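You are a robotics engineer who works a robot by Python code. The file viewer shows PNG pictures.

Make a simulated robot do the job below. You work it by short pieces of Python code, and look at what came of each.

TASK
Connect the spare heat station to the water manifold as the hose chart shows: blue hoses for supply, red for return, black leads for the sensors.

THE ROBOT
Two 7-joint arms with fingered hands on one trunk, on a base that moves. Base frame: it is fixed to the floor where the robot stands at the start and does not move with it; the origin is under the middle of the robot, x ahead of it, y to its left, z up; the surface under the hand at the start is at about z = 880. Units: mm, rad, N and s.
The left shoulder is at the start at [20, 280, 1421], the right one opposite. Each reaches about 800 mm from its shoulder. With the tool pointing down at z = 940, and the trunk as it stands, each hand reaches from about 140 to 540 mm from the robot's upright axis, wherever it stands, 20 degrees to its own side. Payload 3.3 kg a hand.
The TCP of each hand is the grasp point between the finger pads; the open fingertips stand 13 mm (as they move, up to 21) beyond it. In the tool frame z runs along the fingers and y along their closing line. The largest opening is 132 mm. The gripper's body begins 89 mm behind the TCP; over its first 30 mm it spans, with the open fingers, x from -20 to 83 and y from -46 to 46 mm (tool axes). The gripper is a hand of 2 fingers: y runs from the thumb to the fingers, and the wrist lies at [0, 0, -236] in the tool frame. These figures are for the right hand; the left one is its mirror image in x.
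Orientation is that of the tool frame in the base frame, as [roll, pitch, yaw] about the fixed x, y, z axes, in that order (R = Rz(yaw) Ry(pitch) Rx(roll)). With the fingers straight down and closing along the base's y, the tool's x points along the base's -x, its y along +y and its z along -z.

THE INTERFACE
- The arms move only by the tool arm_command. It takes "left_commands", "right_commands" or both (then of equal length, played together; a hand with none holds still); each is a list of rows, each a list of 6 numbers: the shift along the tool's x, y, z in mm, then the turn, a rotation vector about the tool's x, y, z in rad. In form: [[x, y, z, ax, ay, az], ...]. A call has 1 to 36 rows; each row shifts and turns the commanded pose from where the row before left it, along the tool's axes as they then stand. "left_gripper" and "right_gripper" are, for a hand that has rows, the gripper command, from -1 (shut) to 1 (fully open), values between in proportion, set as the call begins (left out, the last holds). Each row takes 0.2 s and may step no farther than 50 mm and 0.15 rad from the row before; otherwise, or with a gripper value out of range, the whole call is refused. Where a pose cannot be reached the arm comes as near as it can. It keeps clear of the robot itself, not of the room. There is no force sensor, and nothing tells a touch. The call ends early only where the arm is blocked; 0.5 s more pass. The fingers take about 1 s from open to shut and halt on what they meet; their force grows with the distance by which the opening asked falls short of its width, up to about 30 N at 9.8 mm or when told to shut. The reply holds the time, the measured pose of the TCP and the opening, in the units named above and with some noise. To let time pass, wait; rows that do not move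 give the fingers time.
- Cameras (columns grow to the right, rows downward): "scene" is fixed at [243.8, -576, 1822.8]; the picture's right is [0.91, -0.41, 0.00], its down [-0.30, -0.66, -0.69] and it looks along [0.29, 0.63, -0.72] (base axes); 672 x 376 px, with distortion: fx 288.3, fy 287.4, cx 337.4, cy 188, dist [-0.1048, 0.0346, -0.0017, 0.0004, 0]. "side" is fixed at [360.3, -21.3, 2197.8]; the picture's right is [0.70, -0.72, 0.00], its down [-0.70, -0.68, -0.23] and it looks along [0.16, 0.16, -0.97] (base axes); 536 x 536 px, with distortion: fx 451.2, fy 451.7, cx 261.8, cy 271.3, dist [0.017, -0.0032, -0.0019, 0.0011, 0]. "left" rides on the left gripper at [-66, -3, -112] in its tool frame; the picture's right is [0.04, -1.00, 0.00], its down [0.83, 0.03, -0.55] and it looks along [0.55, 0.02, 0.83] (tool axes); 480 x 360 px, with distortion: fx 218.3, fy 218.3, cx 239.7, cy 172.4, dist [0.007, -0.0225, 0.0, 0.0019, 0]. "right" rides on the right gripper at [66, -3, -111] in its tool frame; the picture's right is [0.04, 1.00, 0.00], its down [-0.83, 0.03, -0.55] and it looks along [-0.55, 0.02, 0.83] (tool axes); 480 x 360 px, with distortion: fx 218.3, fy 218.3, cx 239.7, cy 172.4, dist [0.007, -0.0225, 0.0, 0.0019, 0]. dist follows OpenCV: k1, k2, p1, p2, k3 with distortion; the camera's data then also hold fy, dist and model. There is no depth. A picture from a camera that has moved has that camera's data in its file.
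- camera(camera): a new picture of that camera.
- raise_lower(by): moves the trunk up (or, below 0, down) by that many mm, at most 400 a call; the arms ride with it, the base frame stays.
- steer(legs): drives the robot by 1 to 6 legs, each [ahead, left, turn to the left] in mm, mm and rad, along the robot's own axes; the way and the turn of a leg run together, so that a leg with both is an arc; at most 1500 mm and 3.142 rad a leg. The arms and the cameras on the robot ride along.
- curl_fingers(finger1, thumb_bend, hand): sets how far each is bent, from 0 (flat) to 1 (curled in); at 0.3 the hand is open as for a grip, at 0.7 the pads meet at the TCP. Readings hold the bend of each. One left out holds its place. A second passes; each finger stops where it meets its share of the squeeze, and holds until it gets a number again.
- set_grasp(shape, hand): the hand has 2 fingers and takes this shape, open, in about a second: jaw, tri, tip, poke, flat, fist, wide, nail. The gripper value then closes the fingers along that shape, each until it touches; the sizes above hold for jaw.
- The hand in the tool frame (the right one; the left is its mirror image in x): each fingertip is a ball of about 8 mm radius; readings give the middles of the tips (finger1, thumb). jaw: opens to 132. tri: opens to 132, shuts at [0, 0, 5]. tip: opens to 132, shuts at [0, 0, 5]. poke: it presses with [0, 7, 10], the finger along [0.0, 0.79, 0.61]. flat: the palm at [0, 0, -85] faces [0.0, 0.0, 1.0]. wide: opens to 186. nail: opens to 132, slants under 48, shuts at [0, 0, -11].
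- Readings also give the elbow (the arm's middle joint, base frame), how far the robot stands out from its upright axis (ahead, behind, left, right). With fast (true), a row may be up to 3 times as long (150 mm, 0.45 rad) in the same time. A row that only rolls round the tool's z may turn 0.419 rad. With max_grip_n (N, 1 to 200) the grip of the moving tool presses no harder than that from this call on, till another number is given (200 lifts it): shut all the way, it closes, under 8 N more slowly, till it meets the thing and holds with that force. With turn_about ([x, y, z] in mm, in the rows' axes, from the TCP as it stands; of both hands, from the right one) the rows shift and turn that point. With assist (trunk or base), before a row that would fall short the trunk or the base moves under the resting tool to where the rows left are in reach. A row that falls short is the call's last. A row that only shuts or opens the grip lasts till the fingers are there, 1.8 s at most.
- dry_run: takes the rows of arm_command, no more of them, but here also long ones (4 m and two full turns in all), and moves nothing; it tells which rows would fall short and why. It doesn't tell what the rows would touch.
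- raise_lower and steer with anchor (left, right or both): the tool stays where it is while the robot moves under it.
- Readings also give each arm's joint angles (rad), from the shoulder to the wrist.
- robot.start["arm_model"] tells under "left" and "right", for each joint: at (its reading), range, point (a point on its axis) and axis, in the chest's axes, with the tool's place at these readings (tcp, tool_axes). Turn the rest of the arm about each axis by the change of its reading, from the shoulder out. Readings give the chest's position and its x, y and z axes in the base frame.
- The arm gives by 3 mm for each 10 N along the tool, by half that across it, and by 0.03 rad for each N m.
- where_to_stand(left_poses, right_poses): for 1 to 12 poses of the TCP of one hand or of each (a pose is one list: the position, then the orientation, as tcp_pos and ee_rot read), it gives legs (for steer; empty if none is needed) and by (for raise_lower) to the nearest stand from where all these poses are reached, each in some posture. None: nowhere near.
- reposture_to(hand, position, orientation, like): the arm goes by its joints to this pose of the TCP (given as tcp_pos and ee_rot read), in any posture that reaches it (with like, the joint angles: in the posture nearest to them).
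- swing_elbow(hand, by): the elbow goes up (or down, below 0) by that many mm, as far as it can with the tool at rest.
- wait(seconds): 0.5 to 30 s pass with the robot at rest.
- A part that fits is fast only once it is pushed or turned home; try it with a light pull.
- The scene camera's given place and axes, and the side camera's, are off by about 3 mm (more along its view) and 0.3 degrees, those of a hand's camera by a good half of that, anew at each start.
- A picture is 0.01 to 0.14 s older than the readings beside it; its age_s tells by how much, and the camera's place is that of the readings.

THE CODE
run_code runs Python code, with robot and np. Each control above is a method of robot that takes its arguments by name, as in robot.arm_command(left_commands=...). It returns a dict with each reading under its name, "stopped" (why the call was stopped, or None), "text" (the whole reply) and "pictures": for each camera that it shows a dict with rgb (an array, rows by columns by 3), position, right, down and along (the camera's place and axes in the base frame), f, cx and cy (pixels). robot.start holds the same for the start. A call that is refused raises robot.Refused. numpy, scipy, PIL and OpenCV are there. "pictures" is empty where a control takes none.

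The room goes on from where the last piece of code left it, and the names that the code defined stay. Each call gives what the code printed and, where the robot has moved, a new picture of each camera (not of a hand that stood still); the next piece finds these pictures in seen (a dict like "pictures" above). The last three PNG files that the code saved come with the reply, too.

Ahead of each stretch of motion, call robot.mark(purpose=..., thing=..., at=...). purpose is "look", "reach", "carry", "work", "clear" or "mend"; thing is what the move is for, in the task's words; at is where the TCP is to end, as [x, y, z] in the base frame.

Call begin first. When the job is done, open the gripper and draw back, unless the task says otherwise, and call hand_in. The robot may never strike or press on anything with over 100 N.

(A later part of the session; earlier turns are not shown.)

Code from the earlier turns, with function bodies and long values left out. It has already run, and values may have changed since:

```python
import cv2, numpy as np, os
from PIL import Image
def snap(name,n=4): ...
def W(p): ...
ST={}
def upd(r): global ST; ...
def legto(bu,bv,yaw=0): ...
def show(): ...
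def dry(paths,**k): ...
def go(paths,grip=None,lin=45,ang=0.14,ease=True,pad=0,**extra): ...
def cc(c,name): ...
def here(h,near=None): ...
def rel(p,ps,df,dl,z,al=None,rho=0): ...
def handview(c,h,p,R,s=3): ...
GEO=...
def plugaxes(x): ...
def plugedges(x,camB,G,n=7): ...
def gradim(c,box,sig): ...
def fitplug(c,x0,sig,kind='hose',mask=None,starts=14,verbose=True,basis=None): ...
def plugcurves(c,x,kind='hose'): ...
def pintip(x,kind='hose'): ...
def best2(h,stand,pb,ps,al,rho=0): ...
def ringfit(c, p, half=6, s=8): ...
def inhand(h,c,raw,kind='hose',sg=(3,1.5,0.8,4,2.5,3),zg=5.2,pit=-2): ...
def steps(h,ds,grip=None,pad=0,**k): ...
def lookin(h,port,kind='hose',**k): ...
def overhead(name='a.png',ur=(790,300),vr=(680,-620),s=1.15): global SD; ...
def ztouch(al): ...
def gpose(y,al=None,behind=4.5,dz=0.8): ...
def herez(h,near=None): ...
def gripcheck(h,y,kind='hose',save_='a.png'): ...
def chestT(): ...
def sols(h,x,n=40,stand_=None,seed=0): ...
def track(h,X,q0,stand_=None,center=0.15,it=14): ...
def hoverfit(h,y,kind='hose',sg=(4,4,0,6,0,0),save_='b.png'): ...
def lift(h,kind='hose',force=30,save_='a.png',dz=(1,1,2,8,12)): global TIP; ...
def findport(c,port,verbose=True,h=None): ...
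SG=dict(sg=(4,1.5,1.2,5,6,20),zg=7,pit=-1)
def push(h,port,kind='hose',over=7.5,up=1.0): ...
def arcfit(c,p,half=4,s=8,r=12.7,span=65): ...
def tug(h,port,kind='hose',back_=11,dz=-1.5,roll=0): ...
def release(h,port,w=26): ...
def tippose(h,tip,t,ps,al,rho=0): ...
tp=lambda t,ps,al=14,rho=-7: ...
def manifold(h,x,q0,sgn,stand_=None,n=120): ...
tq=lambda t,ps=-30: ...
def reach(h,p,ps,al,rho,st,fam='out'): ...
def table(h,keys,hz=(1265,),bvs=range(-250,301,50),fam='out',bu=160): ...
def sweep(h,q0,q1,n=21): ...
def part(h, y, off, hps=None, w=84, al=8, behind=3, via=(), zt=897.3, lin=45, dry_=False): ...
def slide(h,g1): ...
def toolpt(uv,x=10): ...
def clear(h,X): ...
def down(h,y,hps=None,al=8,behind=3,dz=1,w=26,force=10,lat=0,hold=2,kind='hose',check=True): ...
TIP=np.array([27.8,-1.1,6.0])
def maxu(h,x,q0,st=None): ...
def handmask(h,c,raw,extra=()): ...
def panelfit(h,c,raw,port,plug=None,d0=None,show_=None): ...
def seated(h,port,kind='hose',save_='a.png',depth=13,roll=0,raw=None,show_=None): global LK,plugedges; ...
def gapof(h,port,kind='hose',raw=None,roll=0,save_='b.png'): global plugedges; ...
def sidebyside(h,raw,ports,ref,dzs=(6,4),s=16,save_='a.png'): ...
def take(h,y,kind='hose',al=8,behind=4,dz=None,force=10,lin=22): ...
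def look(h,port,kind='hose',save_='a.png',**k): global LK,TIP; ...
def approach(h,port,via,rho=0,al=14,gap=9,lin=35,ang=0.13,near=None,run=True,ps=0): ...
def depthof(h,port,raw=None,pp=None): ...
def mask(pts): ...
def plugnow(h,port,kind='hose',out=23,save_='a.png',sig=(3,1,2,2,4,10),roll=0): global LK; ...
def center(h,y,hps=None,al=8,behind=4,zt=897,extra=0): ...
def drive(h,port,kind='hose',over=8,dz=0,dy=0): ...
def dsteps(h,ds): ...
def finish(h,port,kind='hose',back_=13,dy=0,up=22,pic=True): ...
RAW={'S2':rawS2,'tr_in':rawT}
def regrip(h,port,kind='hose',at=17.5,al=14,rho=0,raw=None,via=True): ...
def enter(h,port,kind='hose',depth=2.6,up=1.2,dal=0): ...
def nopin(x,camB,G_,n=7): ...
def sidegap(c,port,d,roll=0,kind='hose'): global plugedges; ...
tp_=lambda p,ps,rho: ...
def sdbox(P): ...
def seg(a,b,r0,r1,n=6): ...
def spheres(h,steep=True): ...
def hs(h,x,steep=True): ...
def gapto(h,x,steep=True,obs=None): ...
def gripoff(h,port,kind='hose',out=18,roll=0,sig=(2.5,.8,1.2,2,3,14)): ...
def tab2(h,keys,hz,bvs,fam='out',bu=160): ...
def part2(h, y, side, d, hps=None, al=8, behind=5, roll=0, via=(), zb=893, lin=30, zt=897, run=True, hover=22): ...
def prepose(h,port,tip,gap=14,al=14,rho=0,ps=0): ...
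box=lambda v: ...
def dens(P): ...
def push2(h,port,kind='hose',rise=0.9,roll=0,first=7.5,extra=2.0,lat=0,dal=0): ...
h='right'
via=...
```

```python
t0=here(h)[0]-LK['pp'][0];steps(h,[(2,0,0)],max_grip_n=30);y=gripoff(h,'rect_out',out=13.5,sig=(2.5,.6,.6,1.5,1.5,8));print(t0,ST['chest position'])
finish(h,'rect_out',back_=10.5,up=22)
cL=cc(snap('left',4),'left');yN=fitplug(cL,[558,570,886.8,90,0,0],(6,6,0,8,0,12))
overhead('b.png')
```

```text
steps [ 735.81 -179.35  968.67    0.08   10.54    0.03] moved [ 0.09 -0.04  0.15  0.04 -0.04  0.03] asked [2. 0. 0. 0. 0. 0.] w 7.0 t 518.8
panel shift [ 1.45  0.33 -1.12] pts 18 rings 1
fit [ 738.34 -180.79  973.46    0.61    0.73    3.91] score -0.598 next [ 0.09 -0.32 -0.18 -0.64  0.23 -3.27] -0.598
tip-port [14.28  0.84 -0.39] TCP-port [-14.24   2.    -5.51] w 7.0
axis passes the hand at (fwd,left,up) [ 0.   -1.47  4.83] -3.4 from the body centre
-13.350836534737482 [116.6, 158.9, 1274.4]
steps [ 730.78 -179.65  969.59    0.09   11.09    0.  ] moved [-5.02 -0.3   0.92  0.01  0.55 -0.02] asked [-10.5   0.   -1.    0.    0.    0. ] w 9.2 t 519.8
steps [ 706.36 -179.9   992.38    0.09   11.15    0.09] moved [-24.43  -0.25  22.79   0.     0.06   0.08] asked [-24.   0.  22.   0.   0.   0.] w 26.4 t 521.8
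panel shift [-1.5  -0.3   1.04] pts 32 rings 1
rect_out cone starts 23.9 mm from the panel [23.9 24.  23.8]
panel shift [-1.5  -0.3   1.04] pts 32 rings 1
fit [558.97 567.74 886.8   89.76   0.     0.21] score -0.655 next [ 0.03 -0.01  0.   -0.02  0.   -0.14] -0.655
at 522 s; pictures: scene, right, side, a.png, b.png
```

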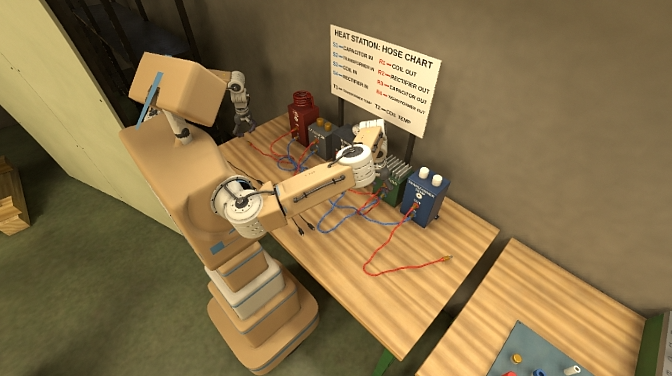

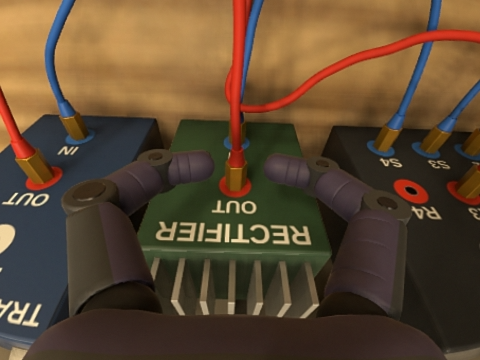

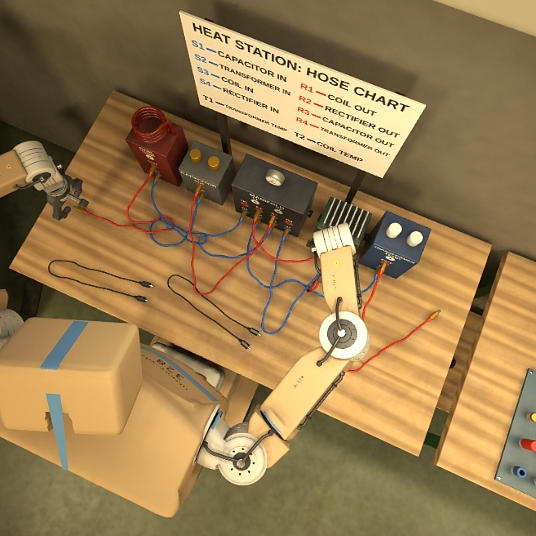

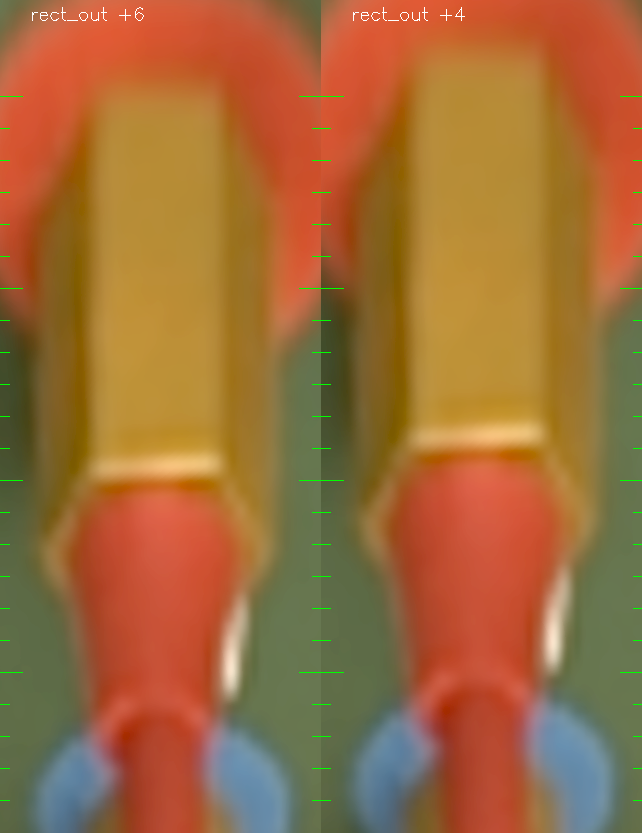

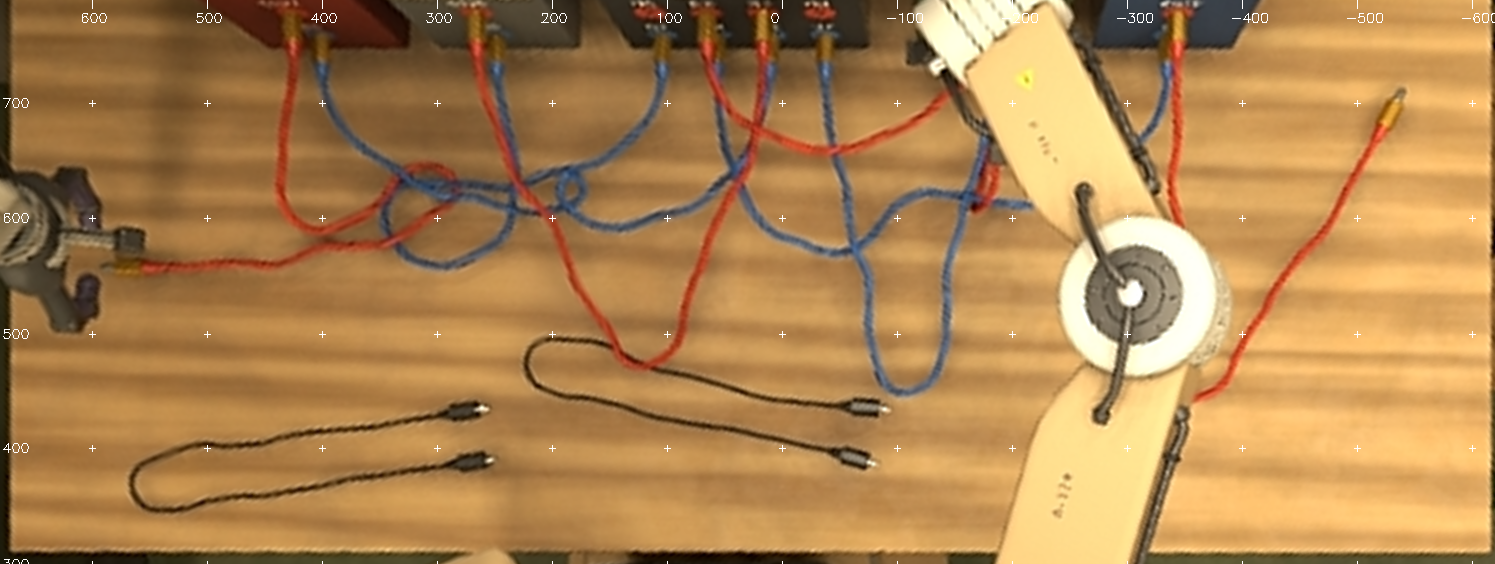

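```python
THING='red hose R1 - COIL OUT';h='left';CURH='left'
take(h,yN,behind=5,dz=0.3)
robot.mark(purpose='carry',thing=THING,at=W([715,97,965]).tolist())
lift(h,'hose');print(TIP)
```

```text
left 4 rows -> [560.53 563.91 877.9   89.49   8.19   0.26] err [ 0.58 -0.49  0.58 -0.27  0.19  0.26] w 25.5 q [ 1.66  0.84 -2.14  1.45 -1.15 -0.01  2.19]
shut w 10.9 [[0.2, 10.5, -13.0], [0.1, -14.2, -13.8]] t 524.5
steps [562.   563.69 900.83  89.94   8.26   0.29] moved [ 1.18  0.18 20.82 -0.12  0.09  0.04] asked [ 0.  0. 24.  0.  0.  0.] w 5.0 t 526.3
fit [560.33 567.61 907.42  90.34   5.3    0.41] score -0.678 next [-0.11 -0.41  0.1  -0.2   0.8   1.45] -0.678
 in hand (fwd,left,up) [4.82 1.71 5.94] yaw/pitch/roll [ 0.42 -2.96  0.17] tip [30.79  1.9   4.6 ]
[[0.8, 10.2, -10.5], [0.0, -13.5, -10.6]]
[30.79  1.9   4.6 ]
at 526 s; pictures: scene, left, side, a.png
```

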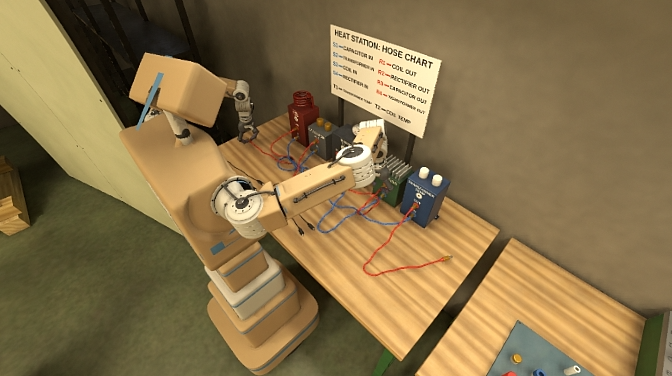

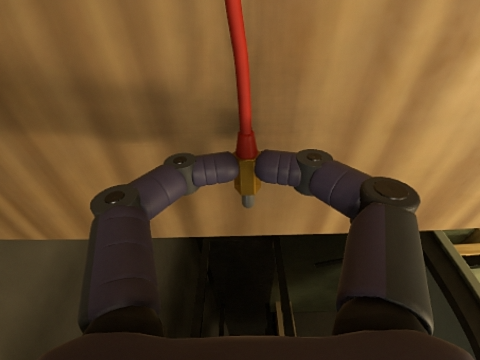

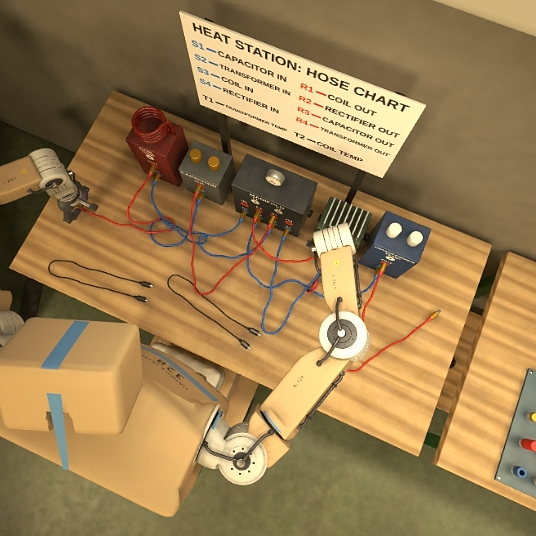

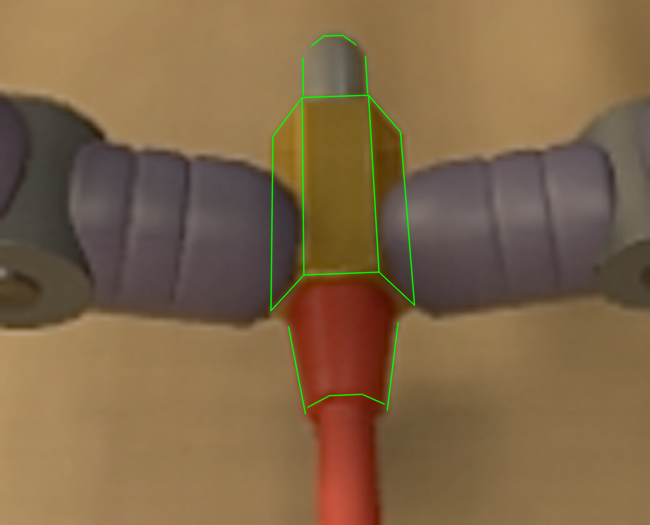

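```python
xl=here('left',90);xr=here('right')
P={'left':[xl,np.r_[572,548,960,70,9,0],np.r_[615,450,1040,25,12,0],np.r_[645,345,1060,0,14,-5]],'right':[xr,np.r_[670,-200,1025,-4,11,0],np.r_[640,-323,1035,-22,10,0]]}
r=dry(P,lin=40)
if 'every row' in r['text']:
    go(P,lin=40)
    upd(robot.steer(legs=[legto(160.5,-102)]));show()
    overhead('b.png',(790,300),(680,-300),1.5)
```

```text
13 rows: every row is in reach
left fingertips at the last pose, as now bent (base frame): [[486.0, 534.0, 1074.0], [478.0, 556.0, 1072.0]]
right fingertips at the last pose, as now bent (base frame): [[712.0, -62.0, 1046.0], [710.0, -105.0, 1047.0]]
left 13 rows -> [ 643.48  343.91 1063.1    -0.2    13.92   -5.04] err [-1.52 -1.09  3.1  -0.2  -0.08 -0.04] w 4.1 q [ 2.07  0.52 -2.02  1.65 -1.15  0.22  1.14]
right 13 rows -> [ 639.76 -323.89 1035.5   -21.6    10.08    0.15] err [-0.24 -0.89  0.5   0.4   0.08  0.15] w 26.4 q [ 2.03  0.78 -2.13  1.38 -1.29  0.21  0.95]
t 532.2 stand [157.75 -97.66   0.24] chest [190.3, -39.1, 1272.0]
left [ 644.19  132.27 1063.     -0.34   14.26   -4.75] w 4.1 q [ 2.07  0.52 -2.02  1.65 -1.15  0.22  1.15] tips [[-0.3, 10.1, -10.1], [0.0, -13.5, -10.6]]
right [ 637.93 -534.91 1033.5   -21.87   10.08    0.2 ] w 26.4 q [ 2.03  0.78 -2.13  1.38 -1.29  0.21  0.95] tips [[0.1, 20.5, -11.6], [-0.3, -21.9, -12.6]]
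at 532 s; pictures: scene, right, left, side, b.png
```

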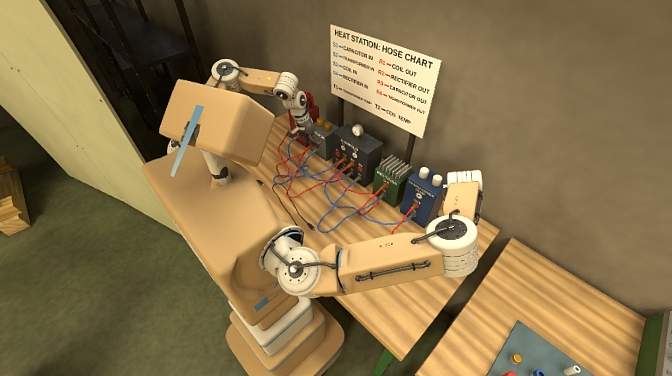

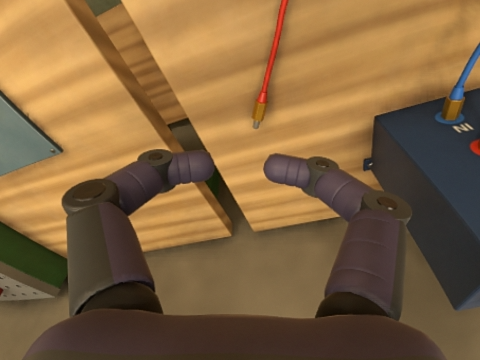

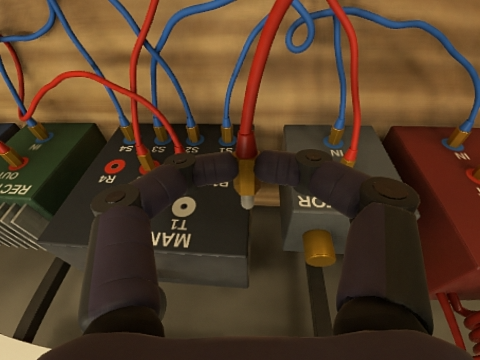

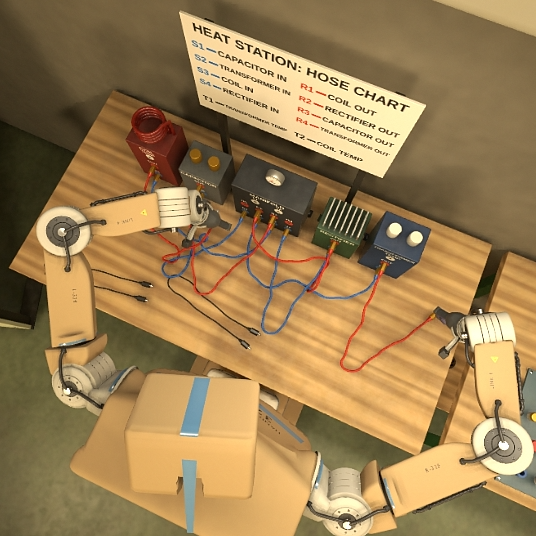

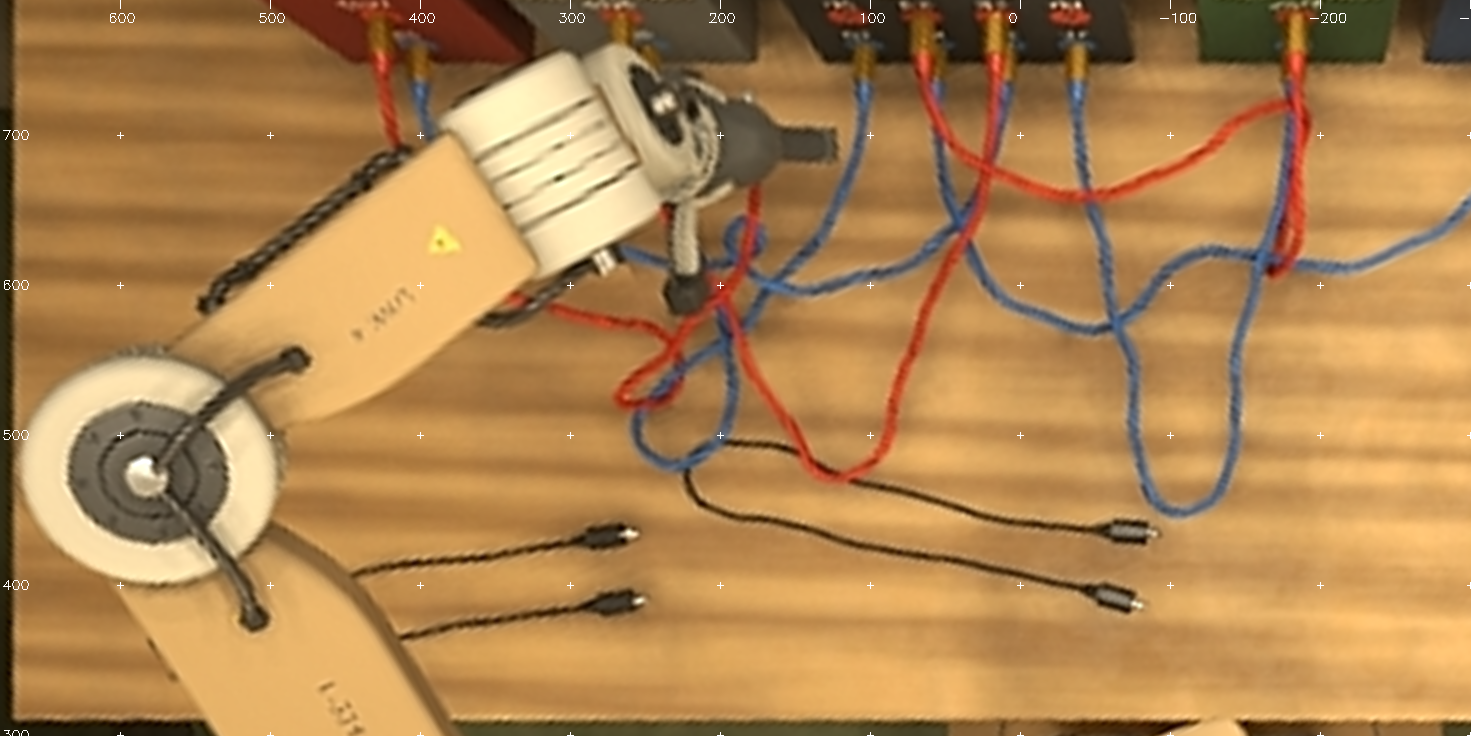

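```python
if approach(h,'R1',[np.r_[665,112,1015,0,14,-12]],near=0,al=13.5,rho=-17,gap=5): look(h,'R1')
```

```text
5 rows; clearance 26; every row is in reach
left 5 rows -> [714.54  92.58 961.8   -0.04  13.31 -16.95] err [-0.64  0.17  0.54 -0.04 -0.19  0.05] w 4.1 q [ 1.72  0.39 -2.04  1.16 -0.85  0.3   0.93]
fit [719.47  96.49 967.45   2.93  10.72 -17.76] score -0.699 next [-0.92  0.07  0.2   0.51  1.94  0.57] -0.695
 in hand (fwd,left,up) [4.77 1.36 6.46] yaw/pitch/roll [-0.37 -2.23 -0.57] tip [30.75  1.19  5.45]
panel shift [ 1.87  0.14 -1.79] pts 134 rings 6
tip->port [ 5.49 -1.05  1.23] plug yaw/pitch [ 2.93 10.72]
at 534 s; pictures: scene, left, side, a.png
```

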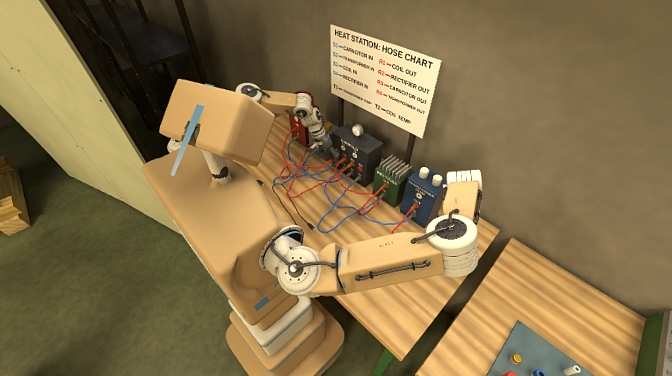

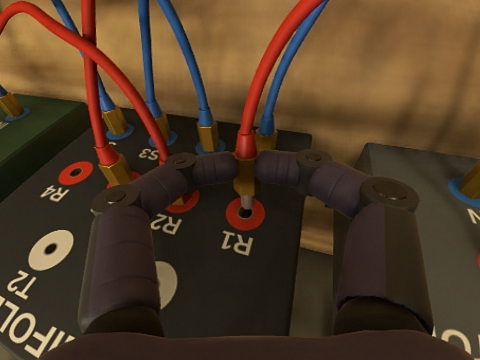

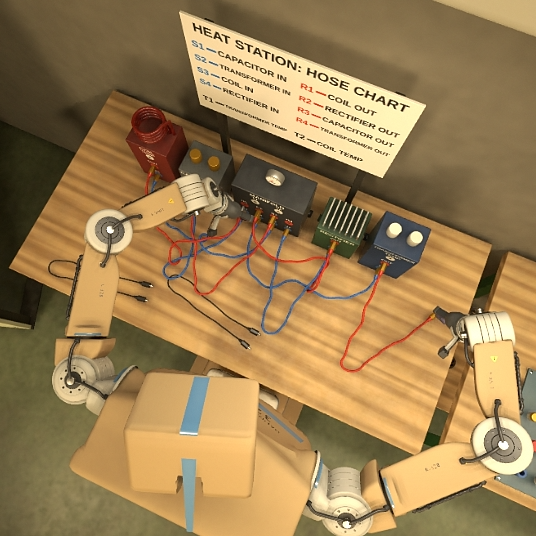

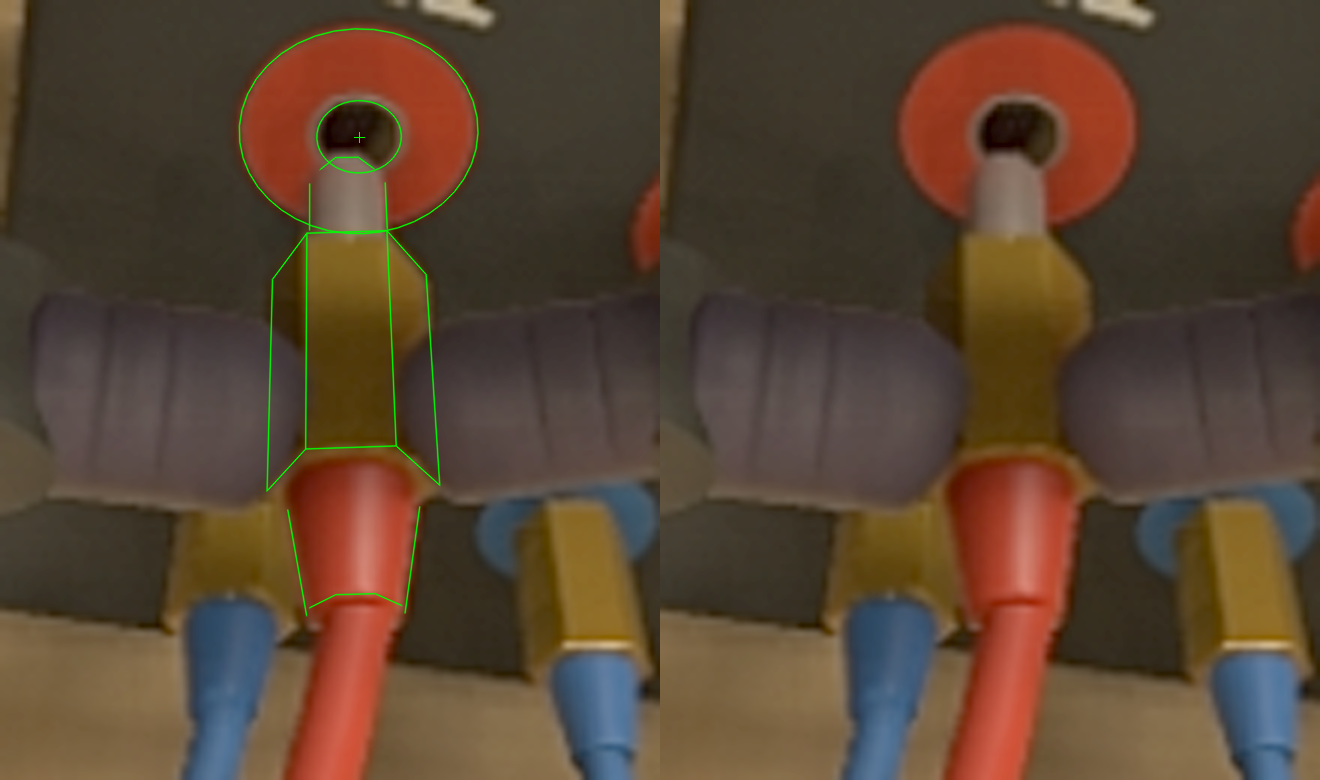

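```python
if dsteps(h,[(5.5,-1,1),(3.6,0,0),(0,2,8,0,-2,0),(8,0,0),(9,0,0)]): y=enter(h,'R1',depth=3.9,up=2.6,dal=-2);print(ST['chest position'])
```

```text
every row is in reach
steps [722.11  93.27 968.09  -0.01  11.28 -17.23] moved [ 5.79  0.24  7.31 -0.03 -2.05 -0.26] asked [ 9.15  1.01  8.55  0.   -2.    0.  ] w 3.5 t 535.1
panel shift [ 2.17 -0.59 -1.79] pts 139 rings 7
fit [726.56  96.45 972.9    1.4    4.07 -16.11] score -0.665 next [ 0.2  -0.06 -0.18  0.01  0.2   2.22] -0.665
tip-port [1.72 1.07 1.23] TCP-port [-28.66  -2.74  -5.42] w 3.5
[190.4, -38.8, 1271.9]
at 535 s; pictures: scene, left, side, a.png
```

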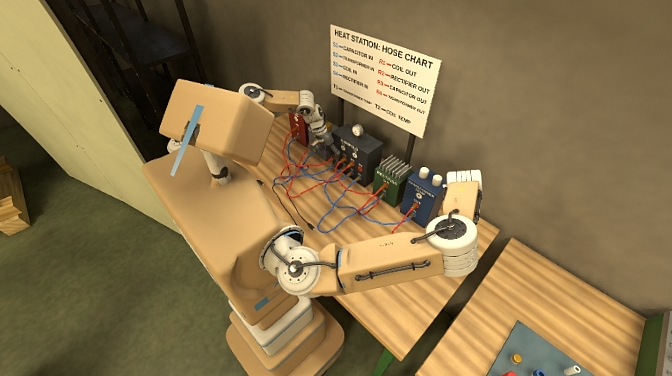

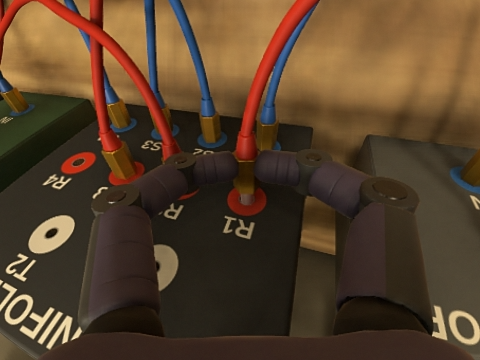

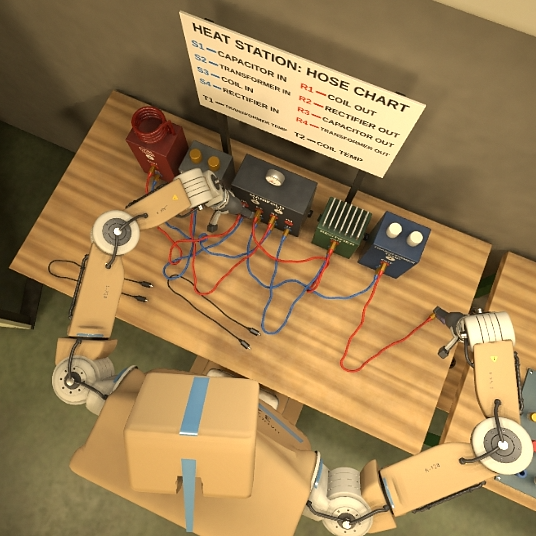

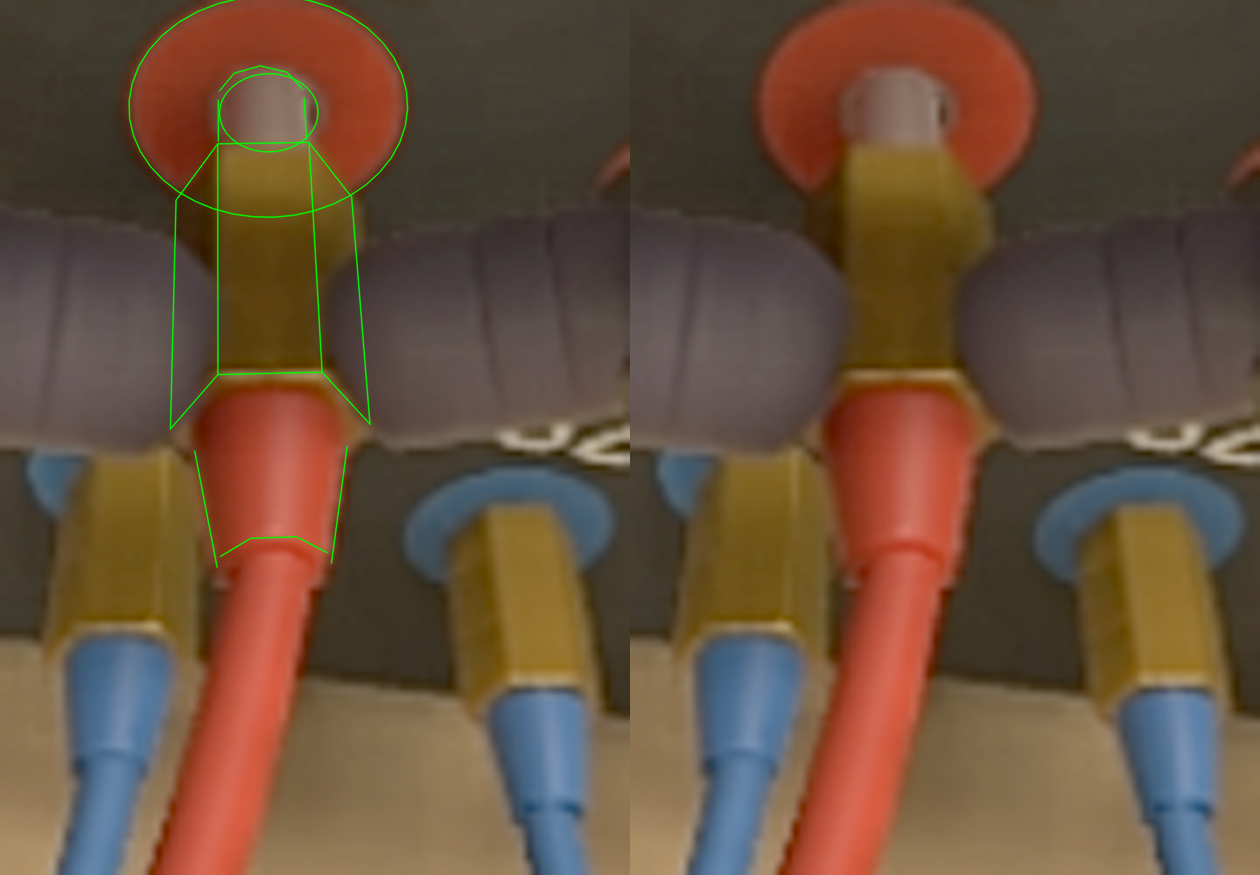

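```python
steps(h,[(0.3,-0.8,-1.3),(1.2,0,-0.2),(1.2,0,0)],max_grip_n=30);y=gripoff(h,'R1',out=23,roll=-17,sig=(2,1,1,2,2.5,6));print(ST['chest position'])
```

```text
steps [724.79  95.38 966.79  -0.17  11.46 -17.12] moved [ 2.68  2.11 -1.3  -0.16  0.18  0.12] asked [ 2.7 -0.8 -1.5  0.   0.   0. ] w 3.5 t 536.0
panel shift [ 1.58  1.71 -2.37] pts 156 rings 7
fit [728.04  98.7  972.1    0.83   2.72 -15.22] score -0.677 next [ 0.    0.   -0.   -0.    0.08 -0.13] -0.677
tip-port [3.82 0.76 0.41] TCP-port [-25.39  -2.93  -6.14] w 3.5
axis passes the hand at (fwd,left,up) [-0.    1.61  5.95] -4.4 from the body centre
[190.1, -38.8, 1272.5]
at 536 s; pictures: scene, side, a.png
```

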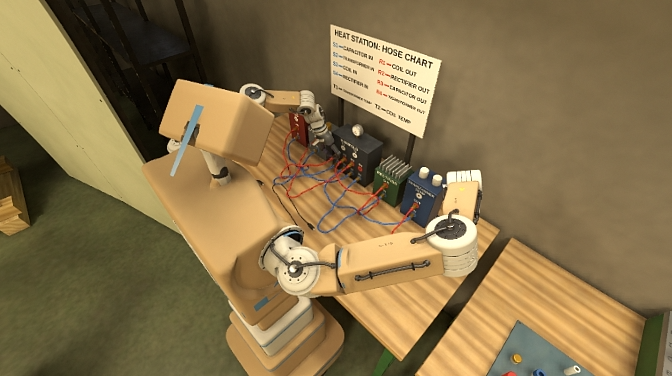

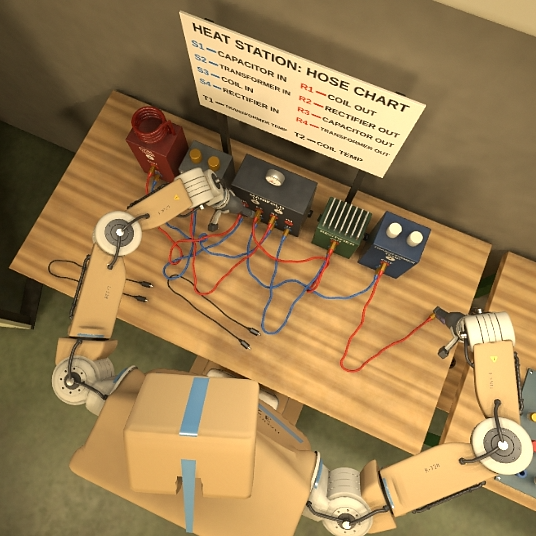

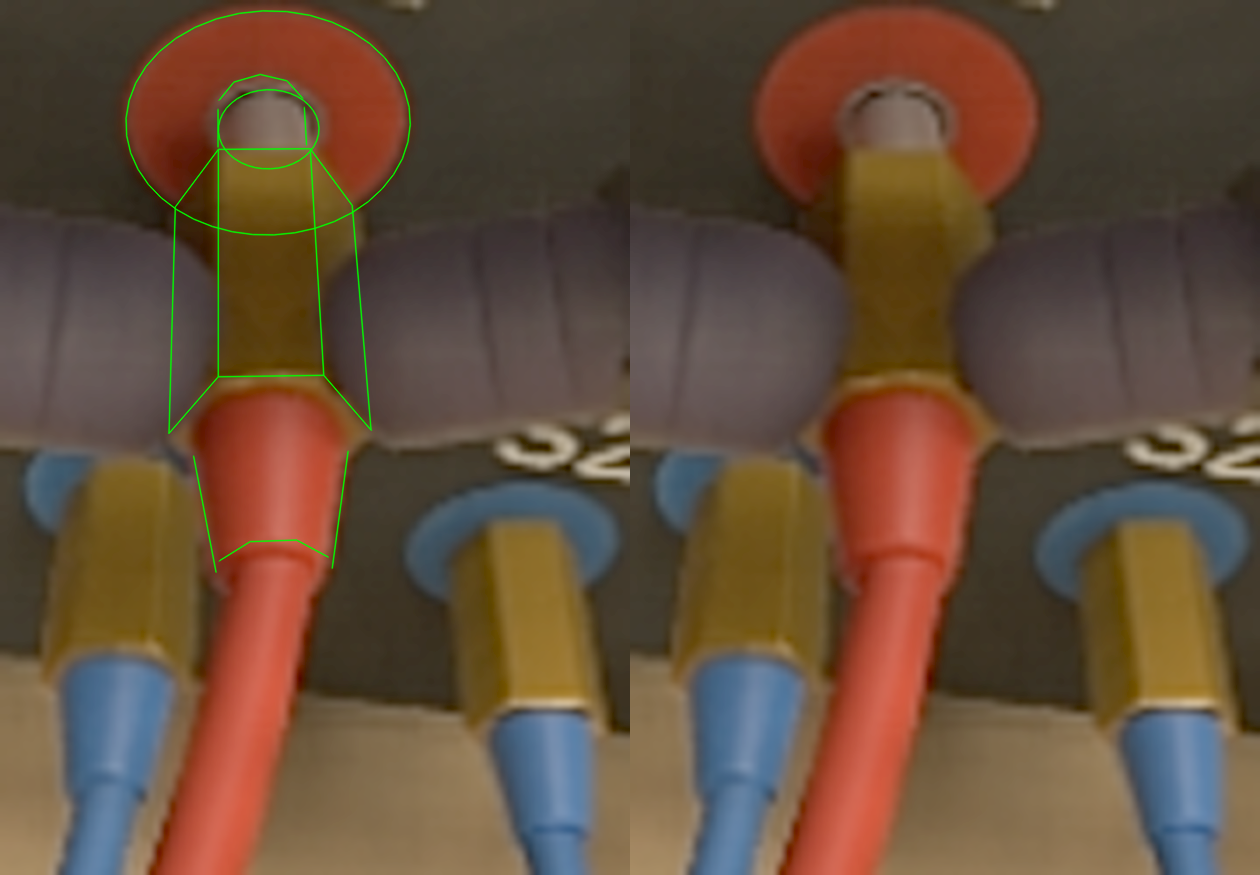

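```python
push2(h,'R1',rise=2.0,first=7,roll=-16,lat=0.3)
```

```text
steps [729.27  93.62 967.8    0.21  10.91 -17.1 ] moved [ 4.48 -1.76  1.01  0.38 -0.54  0.01] asked [7.  0.3 2.  0.  0.  0. ] w 3.5 t 536.9
panel shift [ 1.77  0.37 -2.04] pts 162 rings 6
fit [732.65  96.05 972.28  -1.44  -0.35 -20.32] score -0.610 next [-0.    0.03 -0.   -0.02 -0.04 -0.06] -0.609
tip-port [ 8.27 -1.58 -1.14] TCP-port [-21.1   -3.36  -5.46] w 3.5
axis passes the hand at (fwd,left,up) [0.   1.11 5.15] -4.4 from the body centre
hand advanced 4.3, plug 4.5, chest [188.6, -37.2, 1272.0]
steps [735.71  94.35 967.1    0.02  10.97 -17.14] moved [ 6.45  0.73 -0.7  -0.19  0.06 -0.03] asked [7.73 0.   0.   0.   0.   0.  ] w 3.9 t 537.7
panel shift [ 2.33  0.74 -2.86] pts 166 rings 7
fit [738.6   97.18 971.8   -0.06   2.79 -16.17] score -0.606 next [ 0.46 -0.06 -0.16 -0.39 -0.74  0.21] -0.597
tip-port [13.64 -0.18  0.62] TCP-port [-15.22  -2.99  -5.35] w 3.9
axis passes the hand at (fwd,left,up) [0.   1.38 5.24] -3.9 from the body centre
R1 cone starts 25.6 mm from the panel [25.6 25.6 25.6]
[187.8, -39.9, 1272.4] [1.707, 0.253, -2.105, 0.853, -0.874, 0.511, 0.84]
at 538 s; pictures: scene, left, side, a.png
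```

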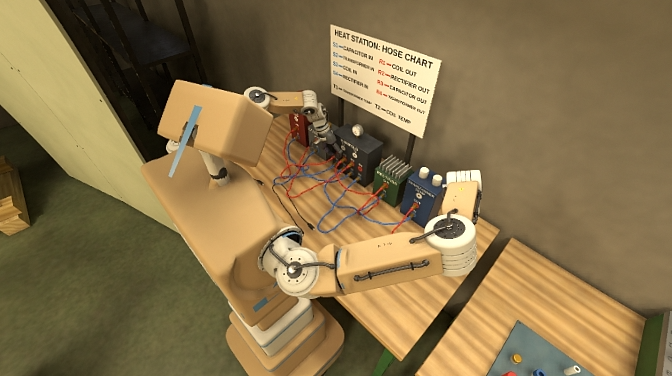

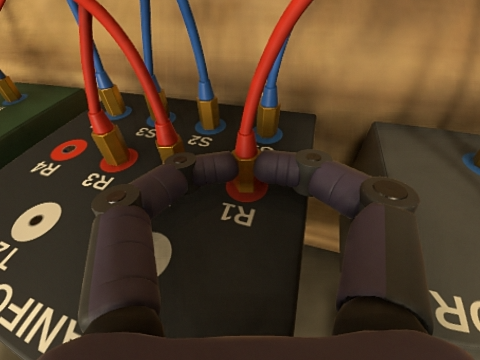

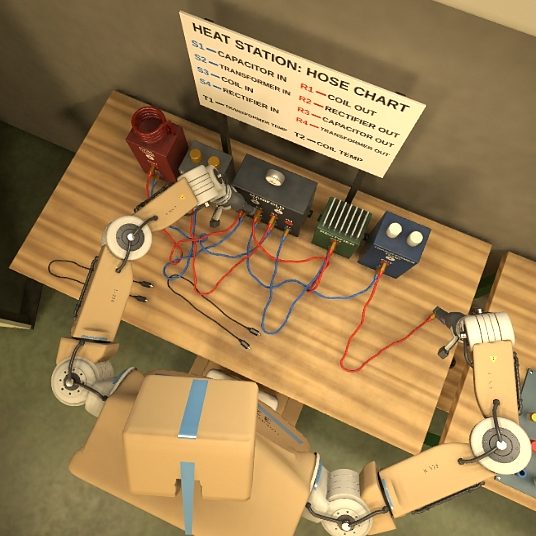

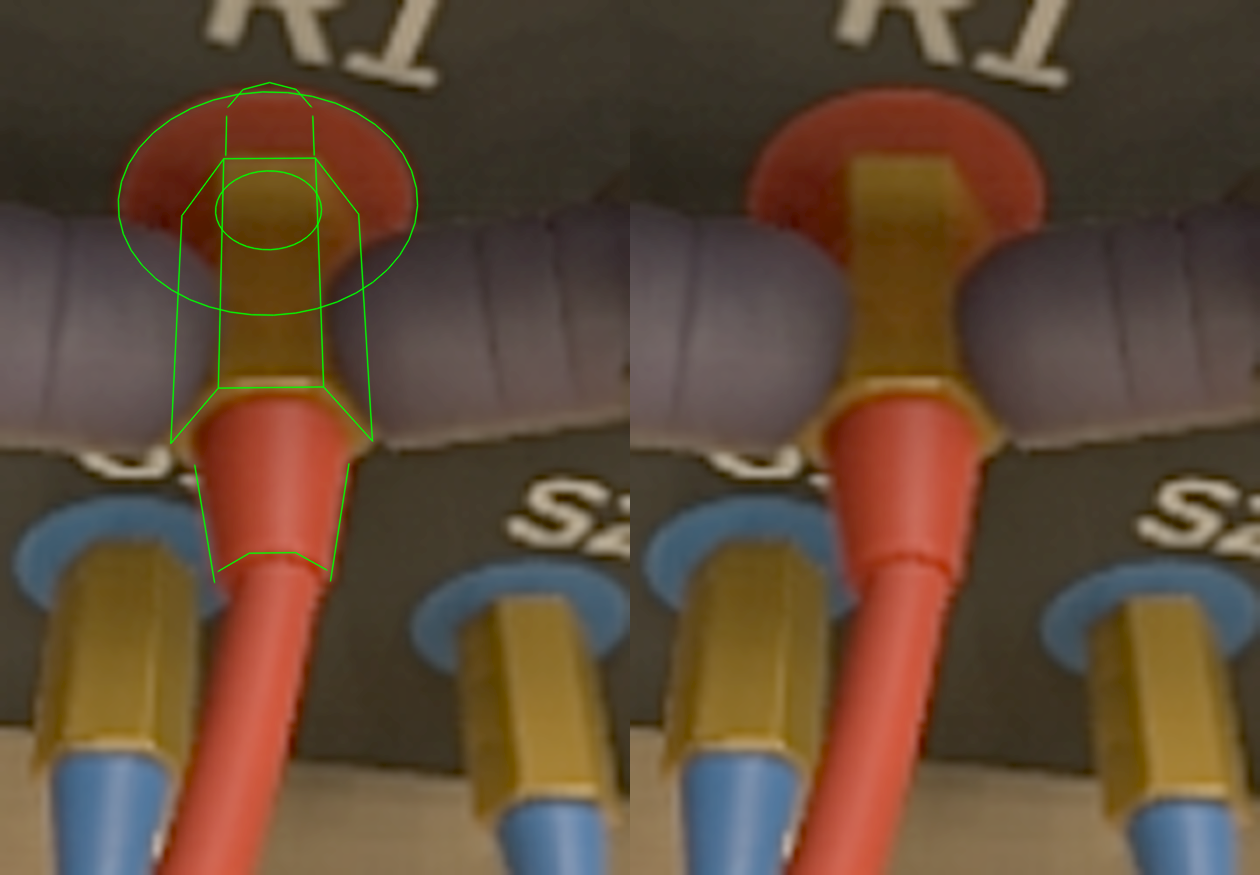

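```python
steps(h,[(1.5,0,0)],max_grip_n=30);print(ST['chest position'])
finish(h,'R1',back_=11,dy=5,up=22)
sidebyside(h,RAW['R1'],['R1','R2','S1','S2'],'R1',dzs=(5,))
cR=cc(snap('right',4),'right');yD=fitplug(cR,[692,-528,886.8,-25,0,0],(6,6,0,8,0,0))
overhead('b.png')
st=(157.8,-97.7,1272,0);g=rel(yD[:2],yD[3],-3,1,877,8);print(reach('right',g[:3],*g[3:],st))
```

```text
steps [735.74  94.42 967.2    0.01  10.97 -17.15] moved [ 0.03  0.07  0.1  -0.   -0.   -0.01] asked [1.5 0.  0.  0.  0.  0. ] w 3.9 t 538.1
[187.3, -39.9, 1272.4]
steps [734.52  94.16 969.06   0.05  11.73 -17.07] moved [-1.22 -0.26  1.86  0.04  0.76  0.08] asked [-11.   0.  -1.   0.   0.   0.] w 5.1 t 539.1
steps [709.86  98.7  990.34   0.    11.69 -17.13] moved [-24.66   4.54  21.28  -0.05  -0.04  -0.07] asked [-24.   5.  22.   0.   0.   0.] w 27.3 t 541.2
panel shift [ 3.87 -0.13 -1.68] pts 141 rings 6
R1 cone starts 25.5 mm from the panel [25.6 25.5 25.3]
panel shift [ 3.87 -0.13 -1.68] pts 141 rings 6
panel shift [ 3.87 -0.13 -1.68] pts 141 rings 6
fit [ 687.91 -527.01  886.8   -28.33    0.      0.  ] score -0.694 next [-0.03  0.02  0.    0.03  0.    0.  ] -0.694
(array([ 1.43,  0.44, -1.84,  0.53, -1.18,  0.13,  0.64]), np.float64(1.6358222858952942e-08), np.float64(0.2888442525466888))
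at 541 s; pictures: scene, left, side, a.png, b.png
```

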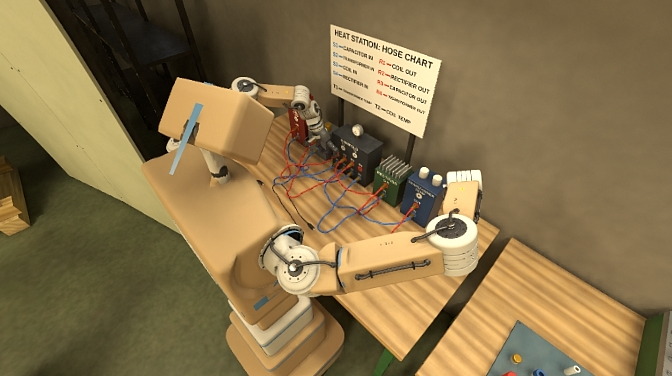

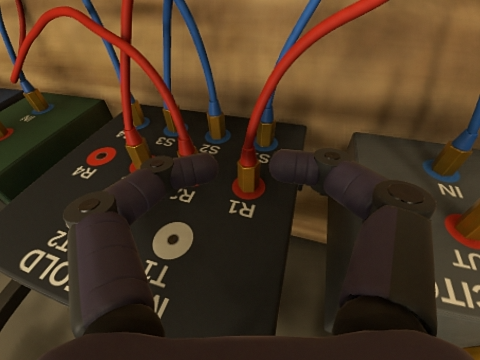

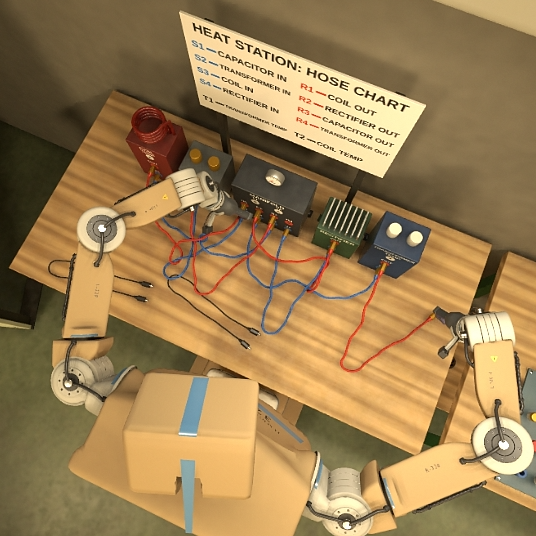

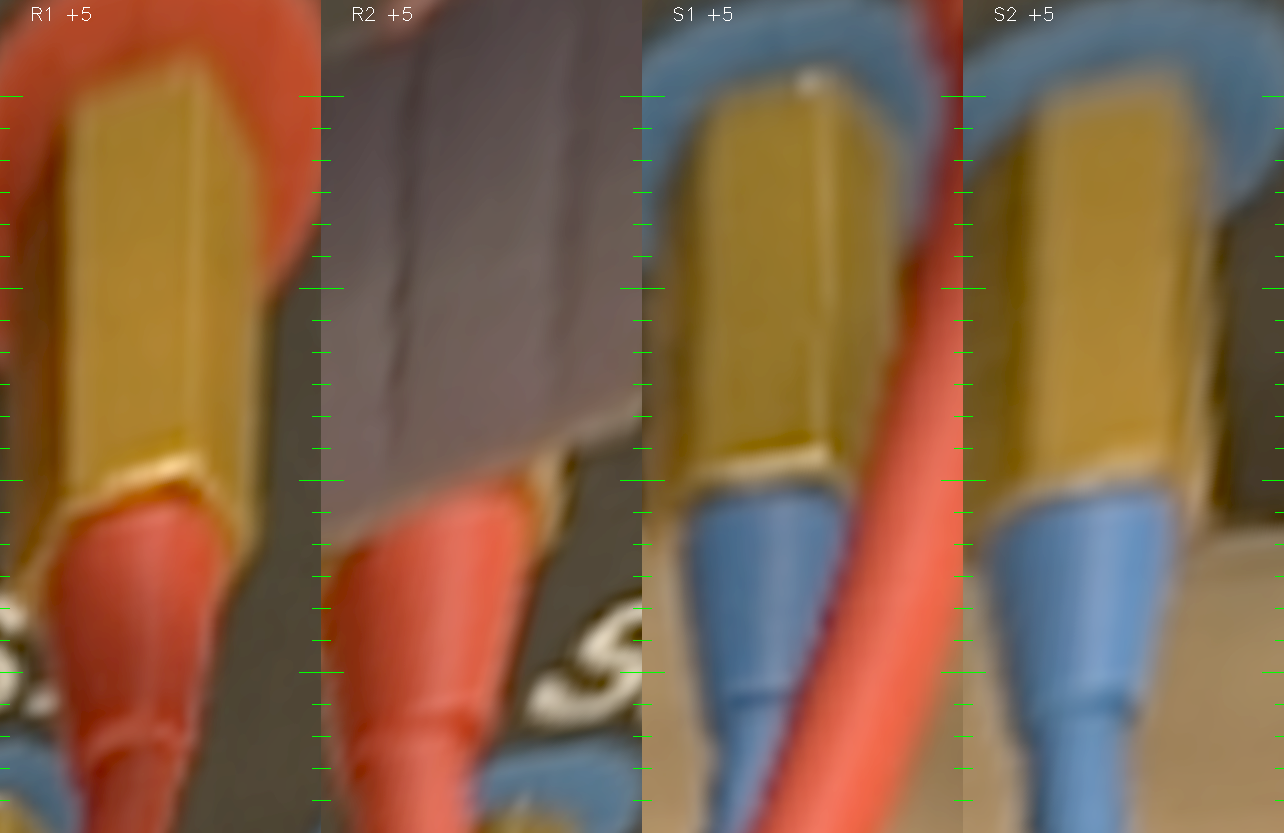

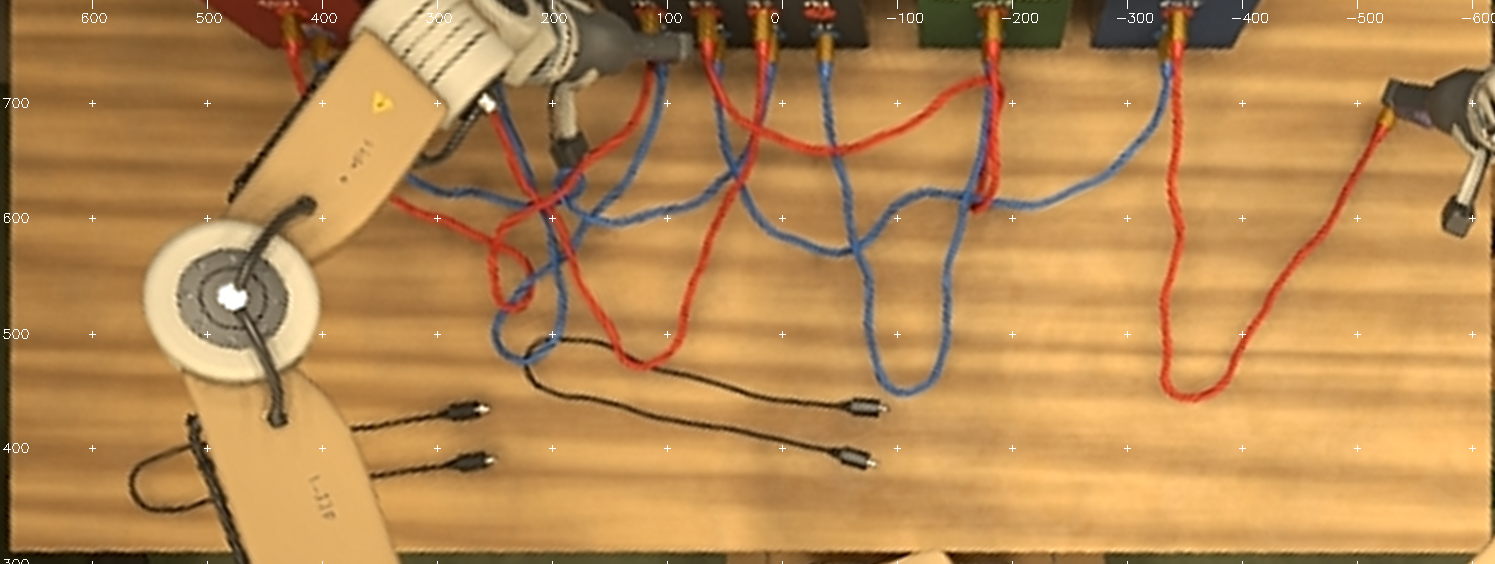

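```python
print(GEO, SG)
overhead('a.png')
c=snap('right',4);Image.fromarray(c['rgb']).resize((960,720)).save('b.png')
c=snap('scene',4);Image.fromarray(c['rgb']).resize((1344,752)).save('c.png')
```

```text
{'hose': {'Lb': 24, 'Rh': 7.5, 'Lp': 14, 'rp': 3.9, 'ch': 1.3, 'Lc': 12, 'r0': 6, 'r1': 4}, 'sens': {'Lb': 23.5, 'Rh': 7.5, 'Lp': 10, 'rp': 2.7, 'ch': 1.5, 'Lc': 12, 'r0': 5, 'r1': 2.3}, '_s': {'Lb': 24, 'Rh': 7.5, 'Lp': 14, 'rp': 3.9, 'ch': 1.3, 'Lc': 12, 'r0': 6, 'r1': 4}} {'sg': (4, 1.5, 1.2, 5, 6, 20), 'zg': 7, 'pit': -1}
at 541 s; pictures: a.png, b.png, c.png
```

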